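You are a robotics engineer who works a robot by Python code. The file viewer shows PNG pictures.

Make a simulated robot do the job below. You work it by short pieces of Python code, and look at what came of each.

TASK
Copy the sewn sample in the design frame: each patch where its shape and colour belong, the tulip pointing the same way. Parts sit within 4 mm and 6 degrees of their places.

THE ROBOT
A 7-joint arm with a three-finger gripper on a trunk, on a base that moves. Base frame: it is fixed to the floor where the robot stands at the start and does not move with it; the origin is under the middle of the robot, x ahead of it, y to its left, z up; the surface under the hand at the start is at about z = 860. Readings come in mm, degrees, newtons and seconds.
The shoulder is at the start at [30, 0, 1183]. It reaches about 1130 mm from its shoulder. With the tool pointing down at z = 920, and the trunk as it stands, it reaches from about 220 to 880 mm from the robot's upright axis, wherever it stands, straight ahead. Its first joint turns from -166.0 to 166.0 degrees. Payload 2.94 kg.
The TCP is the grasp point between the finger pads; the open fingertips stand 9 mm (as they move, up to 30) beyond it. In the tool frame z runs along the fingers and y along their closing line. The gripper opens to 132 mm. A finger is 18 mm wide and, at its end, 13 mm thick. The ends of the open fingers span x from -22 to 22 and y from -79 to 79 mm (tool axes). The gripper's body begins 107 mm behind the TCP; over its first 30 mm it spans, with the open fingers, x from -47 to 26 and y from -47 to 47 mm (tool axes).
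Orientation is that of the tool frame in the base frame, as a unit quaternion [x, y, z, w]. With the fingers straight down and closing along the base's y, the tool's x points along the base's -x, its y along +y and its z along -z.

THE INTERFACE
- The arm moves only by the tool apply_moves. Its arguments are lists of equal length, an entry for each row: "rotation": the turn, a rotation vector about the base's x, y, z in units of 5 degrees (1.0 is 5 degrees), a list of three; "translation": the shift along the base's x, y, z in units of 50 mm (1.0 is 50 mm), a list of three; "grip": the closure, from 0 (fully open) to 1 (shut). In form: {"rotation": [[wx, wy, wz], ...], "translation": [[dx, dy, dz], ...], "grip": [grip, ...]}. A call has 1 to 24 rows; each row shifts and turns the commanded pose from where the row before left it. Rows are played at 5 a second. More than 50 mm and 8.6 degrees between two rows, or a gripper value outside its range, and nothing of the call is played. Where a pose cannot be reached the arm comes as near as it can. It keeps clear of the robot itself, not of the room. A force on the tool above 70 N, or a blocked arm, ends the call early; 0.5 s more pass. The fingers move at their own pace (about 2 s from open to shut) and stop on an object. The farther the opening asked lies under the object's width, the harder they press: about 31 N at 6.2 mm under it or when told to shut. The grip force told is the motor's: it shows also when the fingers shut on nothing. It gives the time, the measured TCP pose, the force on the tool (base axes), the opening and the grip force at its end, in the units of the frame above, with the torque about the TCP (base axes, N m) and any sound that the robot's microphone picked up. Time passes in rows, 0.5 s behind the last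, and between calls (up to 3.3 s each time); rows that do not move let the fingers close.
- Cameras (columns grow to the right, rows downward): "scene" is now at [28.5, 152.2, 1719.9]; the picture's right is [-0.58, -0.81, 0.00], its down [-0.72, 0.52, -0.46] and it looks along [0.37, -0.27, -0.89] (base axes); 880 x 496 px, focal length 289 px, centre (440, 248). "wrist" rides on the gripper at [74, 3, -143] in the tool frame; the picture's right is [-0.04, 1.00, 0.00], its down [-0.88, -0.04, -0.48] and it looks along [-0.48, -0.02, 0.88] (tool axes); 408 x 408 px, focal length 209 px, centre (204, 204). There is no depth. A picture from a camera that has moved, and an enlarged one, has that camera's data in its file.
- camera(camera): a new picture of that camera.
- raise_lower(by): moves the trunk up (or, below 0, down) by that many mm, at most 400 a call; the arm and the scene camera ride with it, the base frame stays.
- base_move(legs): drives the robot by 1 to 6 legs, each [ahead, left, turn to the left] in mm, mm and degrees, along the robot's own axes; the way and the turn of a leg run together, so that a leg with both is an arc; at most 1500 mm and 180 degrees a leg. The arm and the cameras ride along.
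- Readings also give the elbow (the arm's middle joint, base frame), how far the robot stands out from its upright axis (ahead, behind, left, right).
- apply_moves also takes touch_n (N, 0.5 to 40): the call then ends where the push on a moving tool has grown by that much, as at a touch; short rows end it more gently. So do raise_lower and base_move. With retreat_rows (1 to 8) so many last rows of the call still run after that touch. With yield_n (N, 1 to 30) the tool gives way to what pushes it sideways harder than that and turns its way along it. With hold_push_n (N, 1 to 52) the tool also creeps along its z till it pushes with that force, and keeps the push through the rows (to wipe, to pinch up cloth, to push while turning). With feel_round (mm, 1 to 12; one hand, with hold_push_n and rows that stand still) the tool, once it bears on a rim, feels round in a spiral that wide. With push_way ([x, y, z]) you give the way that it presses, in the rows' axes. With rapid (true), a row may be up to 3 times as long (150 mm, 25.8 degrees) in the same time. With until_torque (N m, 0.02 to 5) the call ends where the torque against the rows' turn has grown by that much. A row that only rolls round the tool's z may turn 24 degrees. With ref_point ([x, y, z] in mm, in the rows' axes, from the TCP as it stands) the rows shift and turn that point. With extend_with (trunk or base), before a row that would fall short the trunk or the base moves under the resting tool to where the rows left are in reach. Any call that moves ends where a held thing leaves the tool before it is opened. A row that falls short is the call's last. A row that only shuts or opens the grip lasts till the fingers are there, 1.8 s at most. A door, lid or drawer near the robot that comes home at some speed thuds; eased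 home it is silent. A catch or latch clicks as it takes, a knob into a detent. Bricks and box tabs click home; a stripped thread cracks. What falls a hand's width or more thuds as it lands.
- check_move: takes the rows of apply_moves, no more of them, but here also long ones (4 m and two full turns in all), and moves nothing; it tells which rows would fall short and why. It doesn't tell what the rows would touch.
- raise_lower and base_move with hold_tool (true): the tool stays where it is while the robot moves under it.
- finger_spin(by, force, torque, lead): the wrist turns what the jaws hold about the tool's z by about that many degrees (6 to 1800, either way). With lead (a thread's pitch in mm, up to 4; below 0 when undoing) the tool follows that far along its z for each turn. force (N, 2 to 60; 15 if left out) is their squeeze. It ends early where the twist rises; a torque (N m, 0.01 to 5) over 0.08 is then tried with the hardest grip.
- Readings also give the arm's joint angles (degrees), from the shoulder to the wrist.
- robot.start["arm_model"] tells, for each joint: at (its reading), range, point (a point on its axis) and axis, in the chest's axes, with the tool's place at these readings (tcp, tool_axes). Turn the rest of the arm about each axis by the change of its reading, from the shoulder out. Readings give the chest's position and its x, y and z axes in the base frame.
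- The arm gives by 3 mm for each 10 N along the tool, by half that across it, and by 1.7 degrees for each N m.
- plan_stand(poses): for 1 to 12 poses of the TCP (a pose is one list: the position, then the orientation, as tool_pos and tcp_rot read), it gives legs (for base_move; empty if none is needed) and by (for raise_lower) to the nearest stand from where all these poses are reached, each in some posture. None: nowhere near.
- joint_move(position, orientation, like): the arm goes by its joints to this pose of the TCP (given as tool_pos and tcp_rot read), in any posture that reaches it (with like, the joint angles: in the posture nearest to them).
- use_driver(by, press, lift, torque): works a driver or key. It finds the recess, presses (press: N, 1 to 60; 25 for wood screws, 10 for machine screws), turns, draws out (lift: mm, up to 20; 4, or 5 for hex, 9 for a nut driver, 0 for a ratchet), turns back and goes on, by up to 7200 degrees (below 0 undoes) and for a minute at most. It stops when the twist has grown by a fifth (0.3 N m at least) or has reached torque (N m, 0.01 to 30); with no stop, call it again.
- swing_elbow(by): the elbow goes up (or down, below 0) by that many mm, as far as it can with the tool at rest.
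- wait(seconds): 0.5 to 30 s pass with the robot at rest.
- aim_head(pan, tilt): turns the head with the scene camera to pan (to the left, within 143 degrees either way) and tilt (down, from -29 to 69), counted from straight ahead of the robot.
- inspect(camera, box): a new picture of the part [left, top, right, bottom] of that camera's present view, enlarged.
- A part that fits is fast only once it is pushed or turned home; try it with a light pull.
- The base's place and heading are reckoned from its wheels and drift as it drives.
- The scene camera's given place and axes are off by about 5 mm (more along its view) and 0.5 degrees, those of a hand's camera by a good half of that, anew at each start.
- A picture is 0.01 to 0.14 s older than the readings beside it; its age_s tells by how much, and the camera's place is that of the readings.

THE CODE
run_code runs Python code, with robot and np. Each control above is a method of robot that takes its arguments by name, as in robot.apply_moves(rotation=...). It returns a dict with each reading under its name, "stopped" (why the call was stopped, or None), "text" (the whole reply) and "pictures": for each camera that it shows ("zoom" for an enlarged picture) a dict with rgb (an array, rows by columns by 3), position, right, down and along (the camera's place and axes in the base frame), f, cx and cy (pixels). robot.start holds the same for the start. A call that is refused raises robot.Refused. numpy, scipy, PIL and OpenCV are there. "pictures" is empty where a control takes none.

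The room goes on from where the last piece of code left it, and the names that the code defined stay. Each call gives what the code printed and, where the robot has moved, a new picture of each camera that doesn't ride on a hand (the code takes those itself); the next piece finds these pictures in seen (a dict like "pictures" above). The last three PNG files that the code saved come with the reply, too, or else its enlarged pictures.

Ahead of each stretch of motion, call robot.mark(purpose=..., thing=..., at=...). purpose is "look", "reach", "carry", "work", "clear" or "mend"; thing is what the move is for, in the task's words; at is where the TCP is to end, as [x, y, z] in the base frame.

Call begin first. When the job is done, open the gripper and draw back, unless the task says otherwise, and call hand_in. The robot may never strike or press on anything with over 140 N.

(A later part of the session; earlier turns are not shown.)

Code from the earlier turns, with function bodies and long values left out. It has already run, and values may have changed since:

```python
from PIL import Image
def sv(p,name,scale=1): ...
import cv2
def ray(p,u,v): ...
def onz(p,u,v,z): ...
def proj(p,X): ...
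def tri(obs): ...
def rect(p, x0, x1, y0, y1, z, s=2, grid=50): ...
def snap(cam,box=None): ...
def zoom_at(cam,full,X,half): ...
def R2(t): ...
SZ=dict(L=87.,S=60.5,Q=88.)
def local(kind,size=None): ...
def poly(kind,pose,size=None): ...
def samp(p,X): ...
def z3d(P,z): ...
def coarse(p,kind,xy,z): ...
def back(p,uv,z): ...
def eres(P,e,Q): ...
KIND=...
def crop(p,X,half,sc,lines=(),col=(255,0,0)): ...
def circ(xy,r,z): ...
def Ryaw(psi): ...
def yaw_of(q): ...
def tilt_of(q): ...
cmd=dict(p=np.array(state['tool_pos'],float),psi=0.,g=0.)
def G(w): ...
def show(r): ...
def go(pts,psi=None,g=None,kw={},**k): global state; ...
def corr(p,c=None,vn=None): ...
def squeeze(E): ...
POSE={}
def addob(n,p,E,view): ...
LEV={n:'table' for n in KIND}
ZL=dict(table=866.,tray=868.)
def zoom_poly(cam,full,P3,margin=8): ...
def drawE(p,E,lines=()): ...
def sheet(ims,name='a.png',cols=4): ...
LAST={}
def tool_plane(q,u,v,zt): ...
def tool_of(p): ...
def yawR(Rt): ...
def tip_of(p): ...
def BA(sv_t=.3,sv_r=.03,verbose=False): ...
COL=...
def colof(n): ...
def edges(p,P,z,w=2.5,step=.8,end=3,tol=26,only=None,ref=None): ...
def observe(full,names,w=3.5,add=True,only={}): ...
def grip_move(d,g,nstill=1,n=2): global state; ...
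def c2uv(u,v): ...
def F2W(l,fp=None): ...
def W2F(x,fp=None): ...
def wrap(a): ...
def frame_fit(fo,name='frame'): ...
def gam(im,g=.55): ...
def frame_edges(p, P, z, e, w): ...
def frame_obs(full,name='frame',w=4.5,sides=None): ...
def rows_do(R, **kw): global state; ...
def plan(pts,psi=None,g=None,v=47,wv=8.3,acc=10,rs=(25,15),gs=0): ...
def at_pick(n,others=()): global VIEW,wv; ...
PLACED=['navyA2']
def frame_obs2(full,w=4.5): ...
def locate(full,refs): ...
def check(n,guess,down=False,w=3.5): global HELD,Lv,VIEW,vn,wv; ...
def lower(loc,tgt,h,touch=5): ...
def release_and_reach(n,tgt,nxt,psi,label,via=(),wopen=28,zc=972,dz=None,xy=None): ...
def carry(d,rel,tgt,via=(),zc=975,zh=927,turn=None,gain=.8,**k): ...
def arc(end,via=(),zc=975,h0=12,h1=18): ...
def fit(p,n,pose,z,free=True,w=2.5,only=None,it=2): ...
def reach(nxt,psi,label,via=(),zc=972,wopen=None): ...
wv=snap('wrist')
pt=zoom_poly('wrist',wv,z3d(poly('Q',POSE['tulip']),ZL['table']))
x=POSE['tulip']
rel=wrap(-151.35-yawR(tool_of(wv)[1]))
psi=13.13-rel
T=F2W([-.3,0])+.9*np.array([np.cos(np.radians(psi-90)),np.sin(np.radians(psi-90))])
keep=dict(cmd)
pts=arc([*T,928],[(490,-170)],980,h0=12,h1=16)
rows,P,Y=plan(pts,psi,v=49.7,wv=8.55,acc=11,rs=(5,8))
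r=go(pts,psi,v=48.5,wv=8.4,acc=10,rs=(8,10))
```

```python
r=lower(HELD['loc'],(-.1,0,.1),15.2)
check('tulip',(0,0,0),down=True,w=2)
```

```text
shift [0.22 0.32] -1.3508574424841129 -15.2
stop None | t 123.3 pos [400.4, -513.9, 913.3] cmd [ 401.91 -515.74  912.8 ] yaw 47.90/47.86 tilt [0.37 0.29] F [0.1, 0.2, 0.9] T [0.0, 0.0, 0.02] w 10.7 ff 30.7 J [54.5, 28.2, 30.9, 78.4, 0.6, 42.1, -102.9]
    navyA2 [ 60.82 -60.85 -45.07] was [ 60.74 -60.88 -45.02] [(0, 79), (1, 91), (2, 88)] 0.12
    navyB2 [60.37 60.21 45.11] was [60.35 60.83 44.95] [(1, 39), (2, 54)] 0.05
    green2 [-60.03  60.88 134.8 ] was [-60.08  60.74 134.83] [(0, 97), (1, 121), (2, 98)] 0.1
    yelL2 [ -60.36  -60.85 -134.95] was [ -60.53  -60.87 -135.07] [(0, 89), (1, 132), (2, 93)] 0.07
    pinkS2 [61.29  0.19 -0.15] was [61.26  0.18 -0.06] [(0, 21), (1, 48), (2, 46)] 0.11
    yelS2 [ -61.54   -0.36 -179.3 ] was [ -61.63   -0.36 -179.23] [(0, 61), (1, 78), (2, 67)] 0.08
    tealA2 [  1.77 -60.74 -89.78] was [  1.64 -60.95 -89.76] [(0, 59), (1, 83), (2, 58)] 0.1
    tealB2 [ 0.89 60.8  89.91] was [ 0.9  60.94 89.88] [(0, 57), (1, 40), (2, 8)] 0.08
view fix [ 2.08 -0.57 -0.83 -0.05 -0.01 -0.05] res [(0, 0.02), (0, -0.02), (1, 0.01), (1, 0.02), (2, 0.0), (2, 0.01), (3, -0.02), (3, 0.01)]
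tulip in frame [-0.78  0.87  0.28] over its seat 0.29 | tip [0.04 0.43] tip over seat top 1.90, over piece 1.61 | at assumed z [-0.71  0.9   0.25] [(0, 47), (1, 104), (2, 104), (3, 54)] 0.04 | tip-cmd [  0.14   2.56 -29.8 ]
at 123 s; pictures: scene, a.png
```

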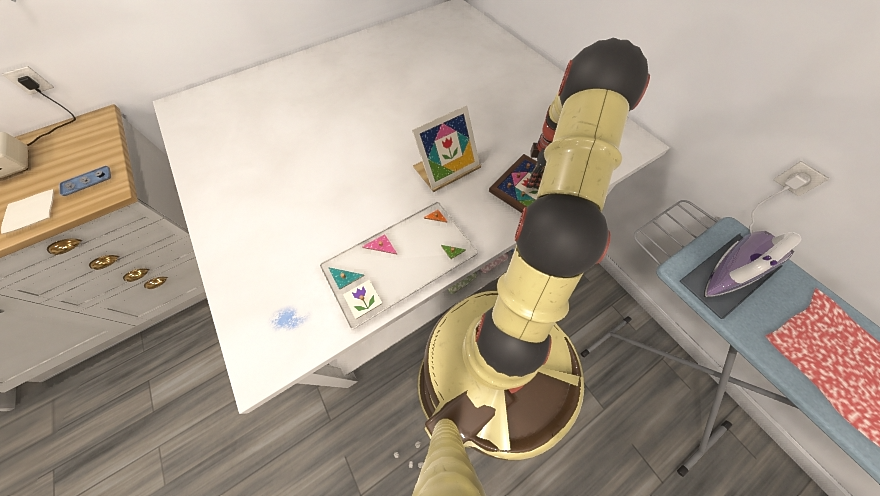

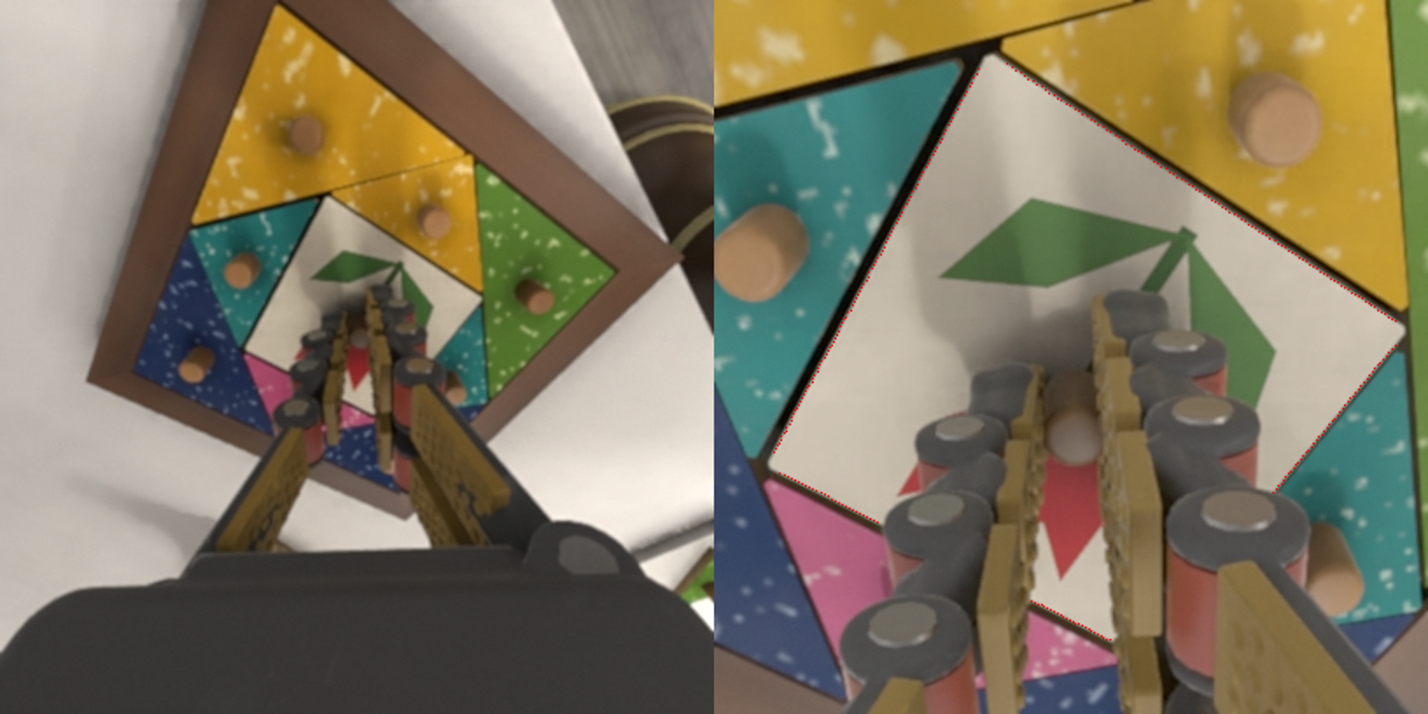

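```python
KIND['tulip2']='Q';LEV['tulip2']='felt';POSE['tulip2']=HELD['x1'].copy();PLACED.append('tulip2')
p0=cmd['p'].copy()
robot.mark(purpose='clear',thing='square patch with the red tulip',at=[float(p0[0]),float(p0[1]),1060])
rows,P,Y=plan([(p0[0],p0[1],1060)],v=40)
R=[(0,0,0,0,G(28))]+[(*dp,0,G(28) if P[i,2]-p0[2]<30 else 0) for i,dp in enumerate(np.diff(P,axis=0))]
r=rows_do(R)
wv=snap('wrist'); vn,Lv=locate(wv,PLACED)
NOM=dict(navyA2=(60,-60,-45),navyB2=(60,60,45),green2=(-60,60,135),yelL2=(-60,-60,-135),pinkS2=(60,0,0),yelS2=(-60,0,180),tealA2=(0,-60,-90),tealB2=(0,60,90),tulip2=(0,0,0))
for m,t in NOM.items():
    l=W2F(LAST[m]); print(m,'off %.1f mm, %.1f deg'%(np.linalg.norm(l[:2]-t[:2]),wrap(l[2]-t[2])))
pz=zoom_poly('wrist',wv,z3d(poly('F',POSE['frame']),881)); im=rect(corr(pz,None,vn),252,552,-664,-364,881,2.5,0)
s_=snap('scene'); ps=snap('scene',[380,100,580,213])
Image.fromarray(np.hstack([im,cv2.resize(ps['rgb'],(1331,750))])).save('a.png')
observe(s_,['tealL','pinkL','orange','greenS'],add=False);
```

```text
stop None | t 126.2 pos [401.0, -514.9, 1060.0] cmd [ 401.91 -515.74 1060.  ] yaw 47.90/47.86 tilt [0.01 0.26] F [-0.8, 0.0, -0.5] T [-0.02, 0.02, -0.01] w 121.8 ff 0.1 J [54.3, 19.9, 24.8, 78.9, 0.1, 56.4, -102.3]
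    navyA2 [ 60.79 -60.87 -45.09] was [ 60.74 -60.88 -45.02] [(0, 77), (1, 89), (2, 87)] 0.14
    navyB2 [60.12 60.68 45.15] was [60.35 60.83 44.95] [(0, 77), (1, 132), (2, 84)] 0.28
    green2 [-60.05  60.88 134.77] was [-60.08  60.74 134.83] [(0, 97), (1, 125), (2, 96)] 0.1
    yelL2 [ -60.36  -60.87 -134.93] was [ -60.53  -60.87 -135.07] [(0, 96), (1, 131), (2, 92)] 0.09
    pinkS2 [61.31  0.35 -0.05] was [61.26  0.18 -0.06] [(0, 60), (1, 83), (2, 62)] 0.13
    yelS2 [ -61.55   -0.32 -179.3 ] was [ -61.63   -0.36 -179.23] [(0, 61), (1, 89), (2, 67)] 0.09
    tealA2 [  1.7  -60.69 -89.74] was [  1.64 -60.95 -89.76] [(0, 57), (1, 85), (2, 58)] 0.13
    tealB2 [ 1.03 60.89 89.88] was [ 0.9  60.94 89.88] [(0, 58), (1, 73), (2, 58)] 0.13
    tulip2 [0.02 1.16 0.27] was [-0.71  0.9   0.25] [(0, 104), (1, 104), (2, 104), (3, 104)] 0.09
view fix [ 0.52 -0.59 -2.41 -0.01 -0.07 -0.09] res [(0, -0.03), (1, 0.03), (1, 0.02), (2, 0.02), (2, 0.01), (3, -0.04)]
navyA2 off 1.2 mm, -0.1 deg
navyB2 off 0.7 mm, 0.2 deg
green2 off 0.9 mm, -0.2 deg
yelL2 off 0.9 mm, 0.1 deg
pinkS2 off 1.4 mm, -0.1 deg
yelS2 off 1.6 mm, 0.7 deg
tealA2 off 1.8 mm, 0.3 deg
tealB2 off 1.4 mm, -0.1 deg
tulip2 off 1.2 mm, 0.3 deg
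scene tealL [487.73 212.41 132.37  88.29] d [-0.1  -0.23 -0.02] [(0, 95), (1, 137), (2, 92)] 0.06
scene pinkL [517.95  58.42 -47.64  88.46] d [-0.24 -0.29  0.01] [(0, 94), (1, 128), (2, 99)] 0.09
scene orange [ 503.6  -156.7   -47.61   61.89] d [-0.16 -0.14  0.02] [(0, 62), (1, 91), (2, 65)] 0.09
scene greenS [ 360.48 -121.79  132.42   61.92] d [-0.13 -0.39  0.02] [(0, 56), (1, 83), (2, 54)] 0.08
at 126 s; pictures: scene
```

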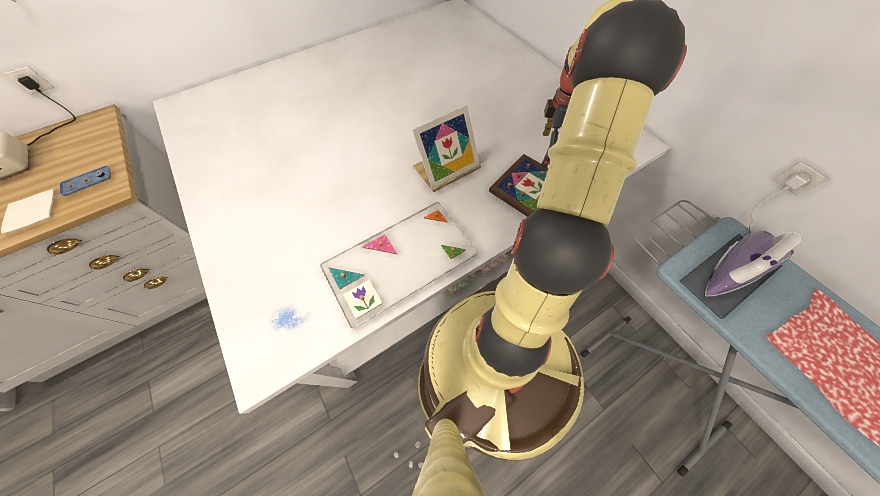

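```python
wv=snap('wrist'); pz=zoom_poly('wrist',wv,z3d(poly('F',POSE['frame']),881)); im=rect(corr(pz,None,vn),252,552,-664,-364,881,2,0)
ps=snap('scene',[380,100,580,213])
Image.fromarray(np.hstack([im,cv2.resize(ps['rgb'],(1064,600))])).save('final.png')
```

```text
at 126 s; pictures: final.png
```

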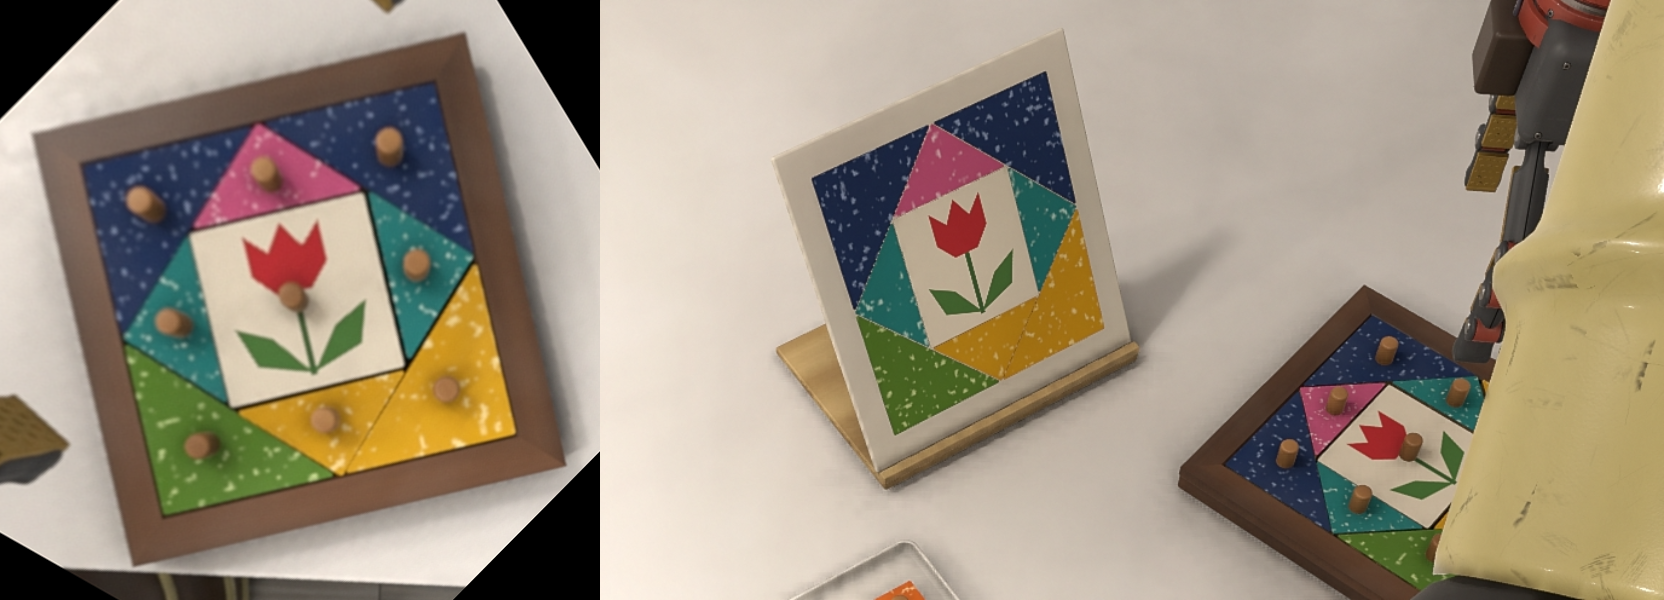

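Request:
hand_in()

```text
Handed in.
```

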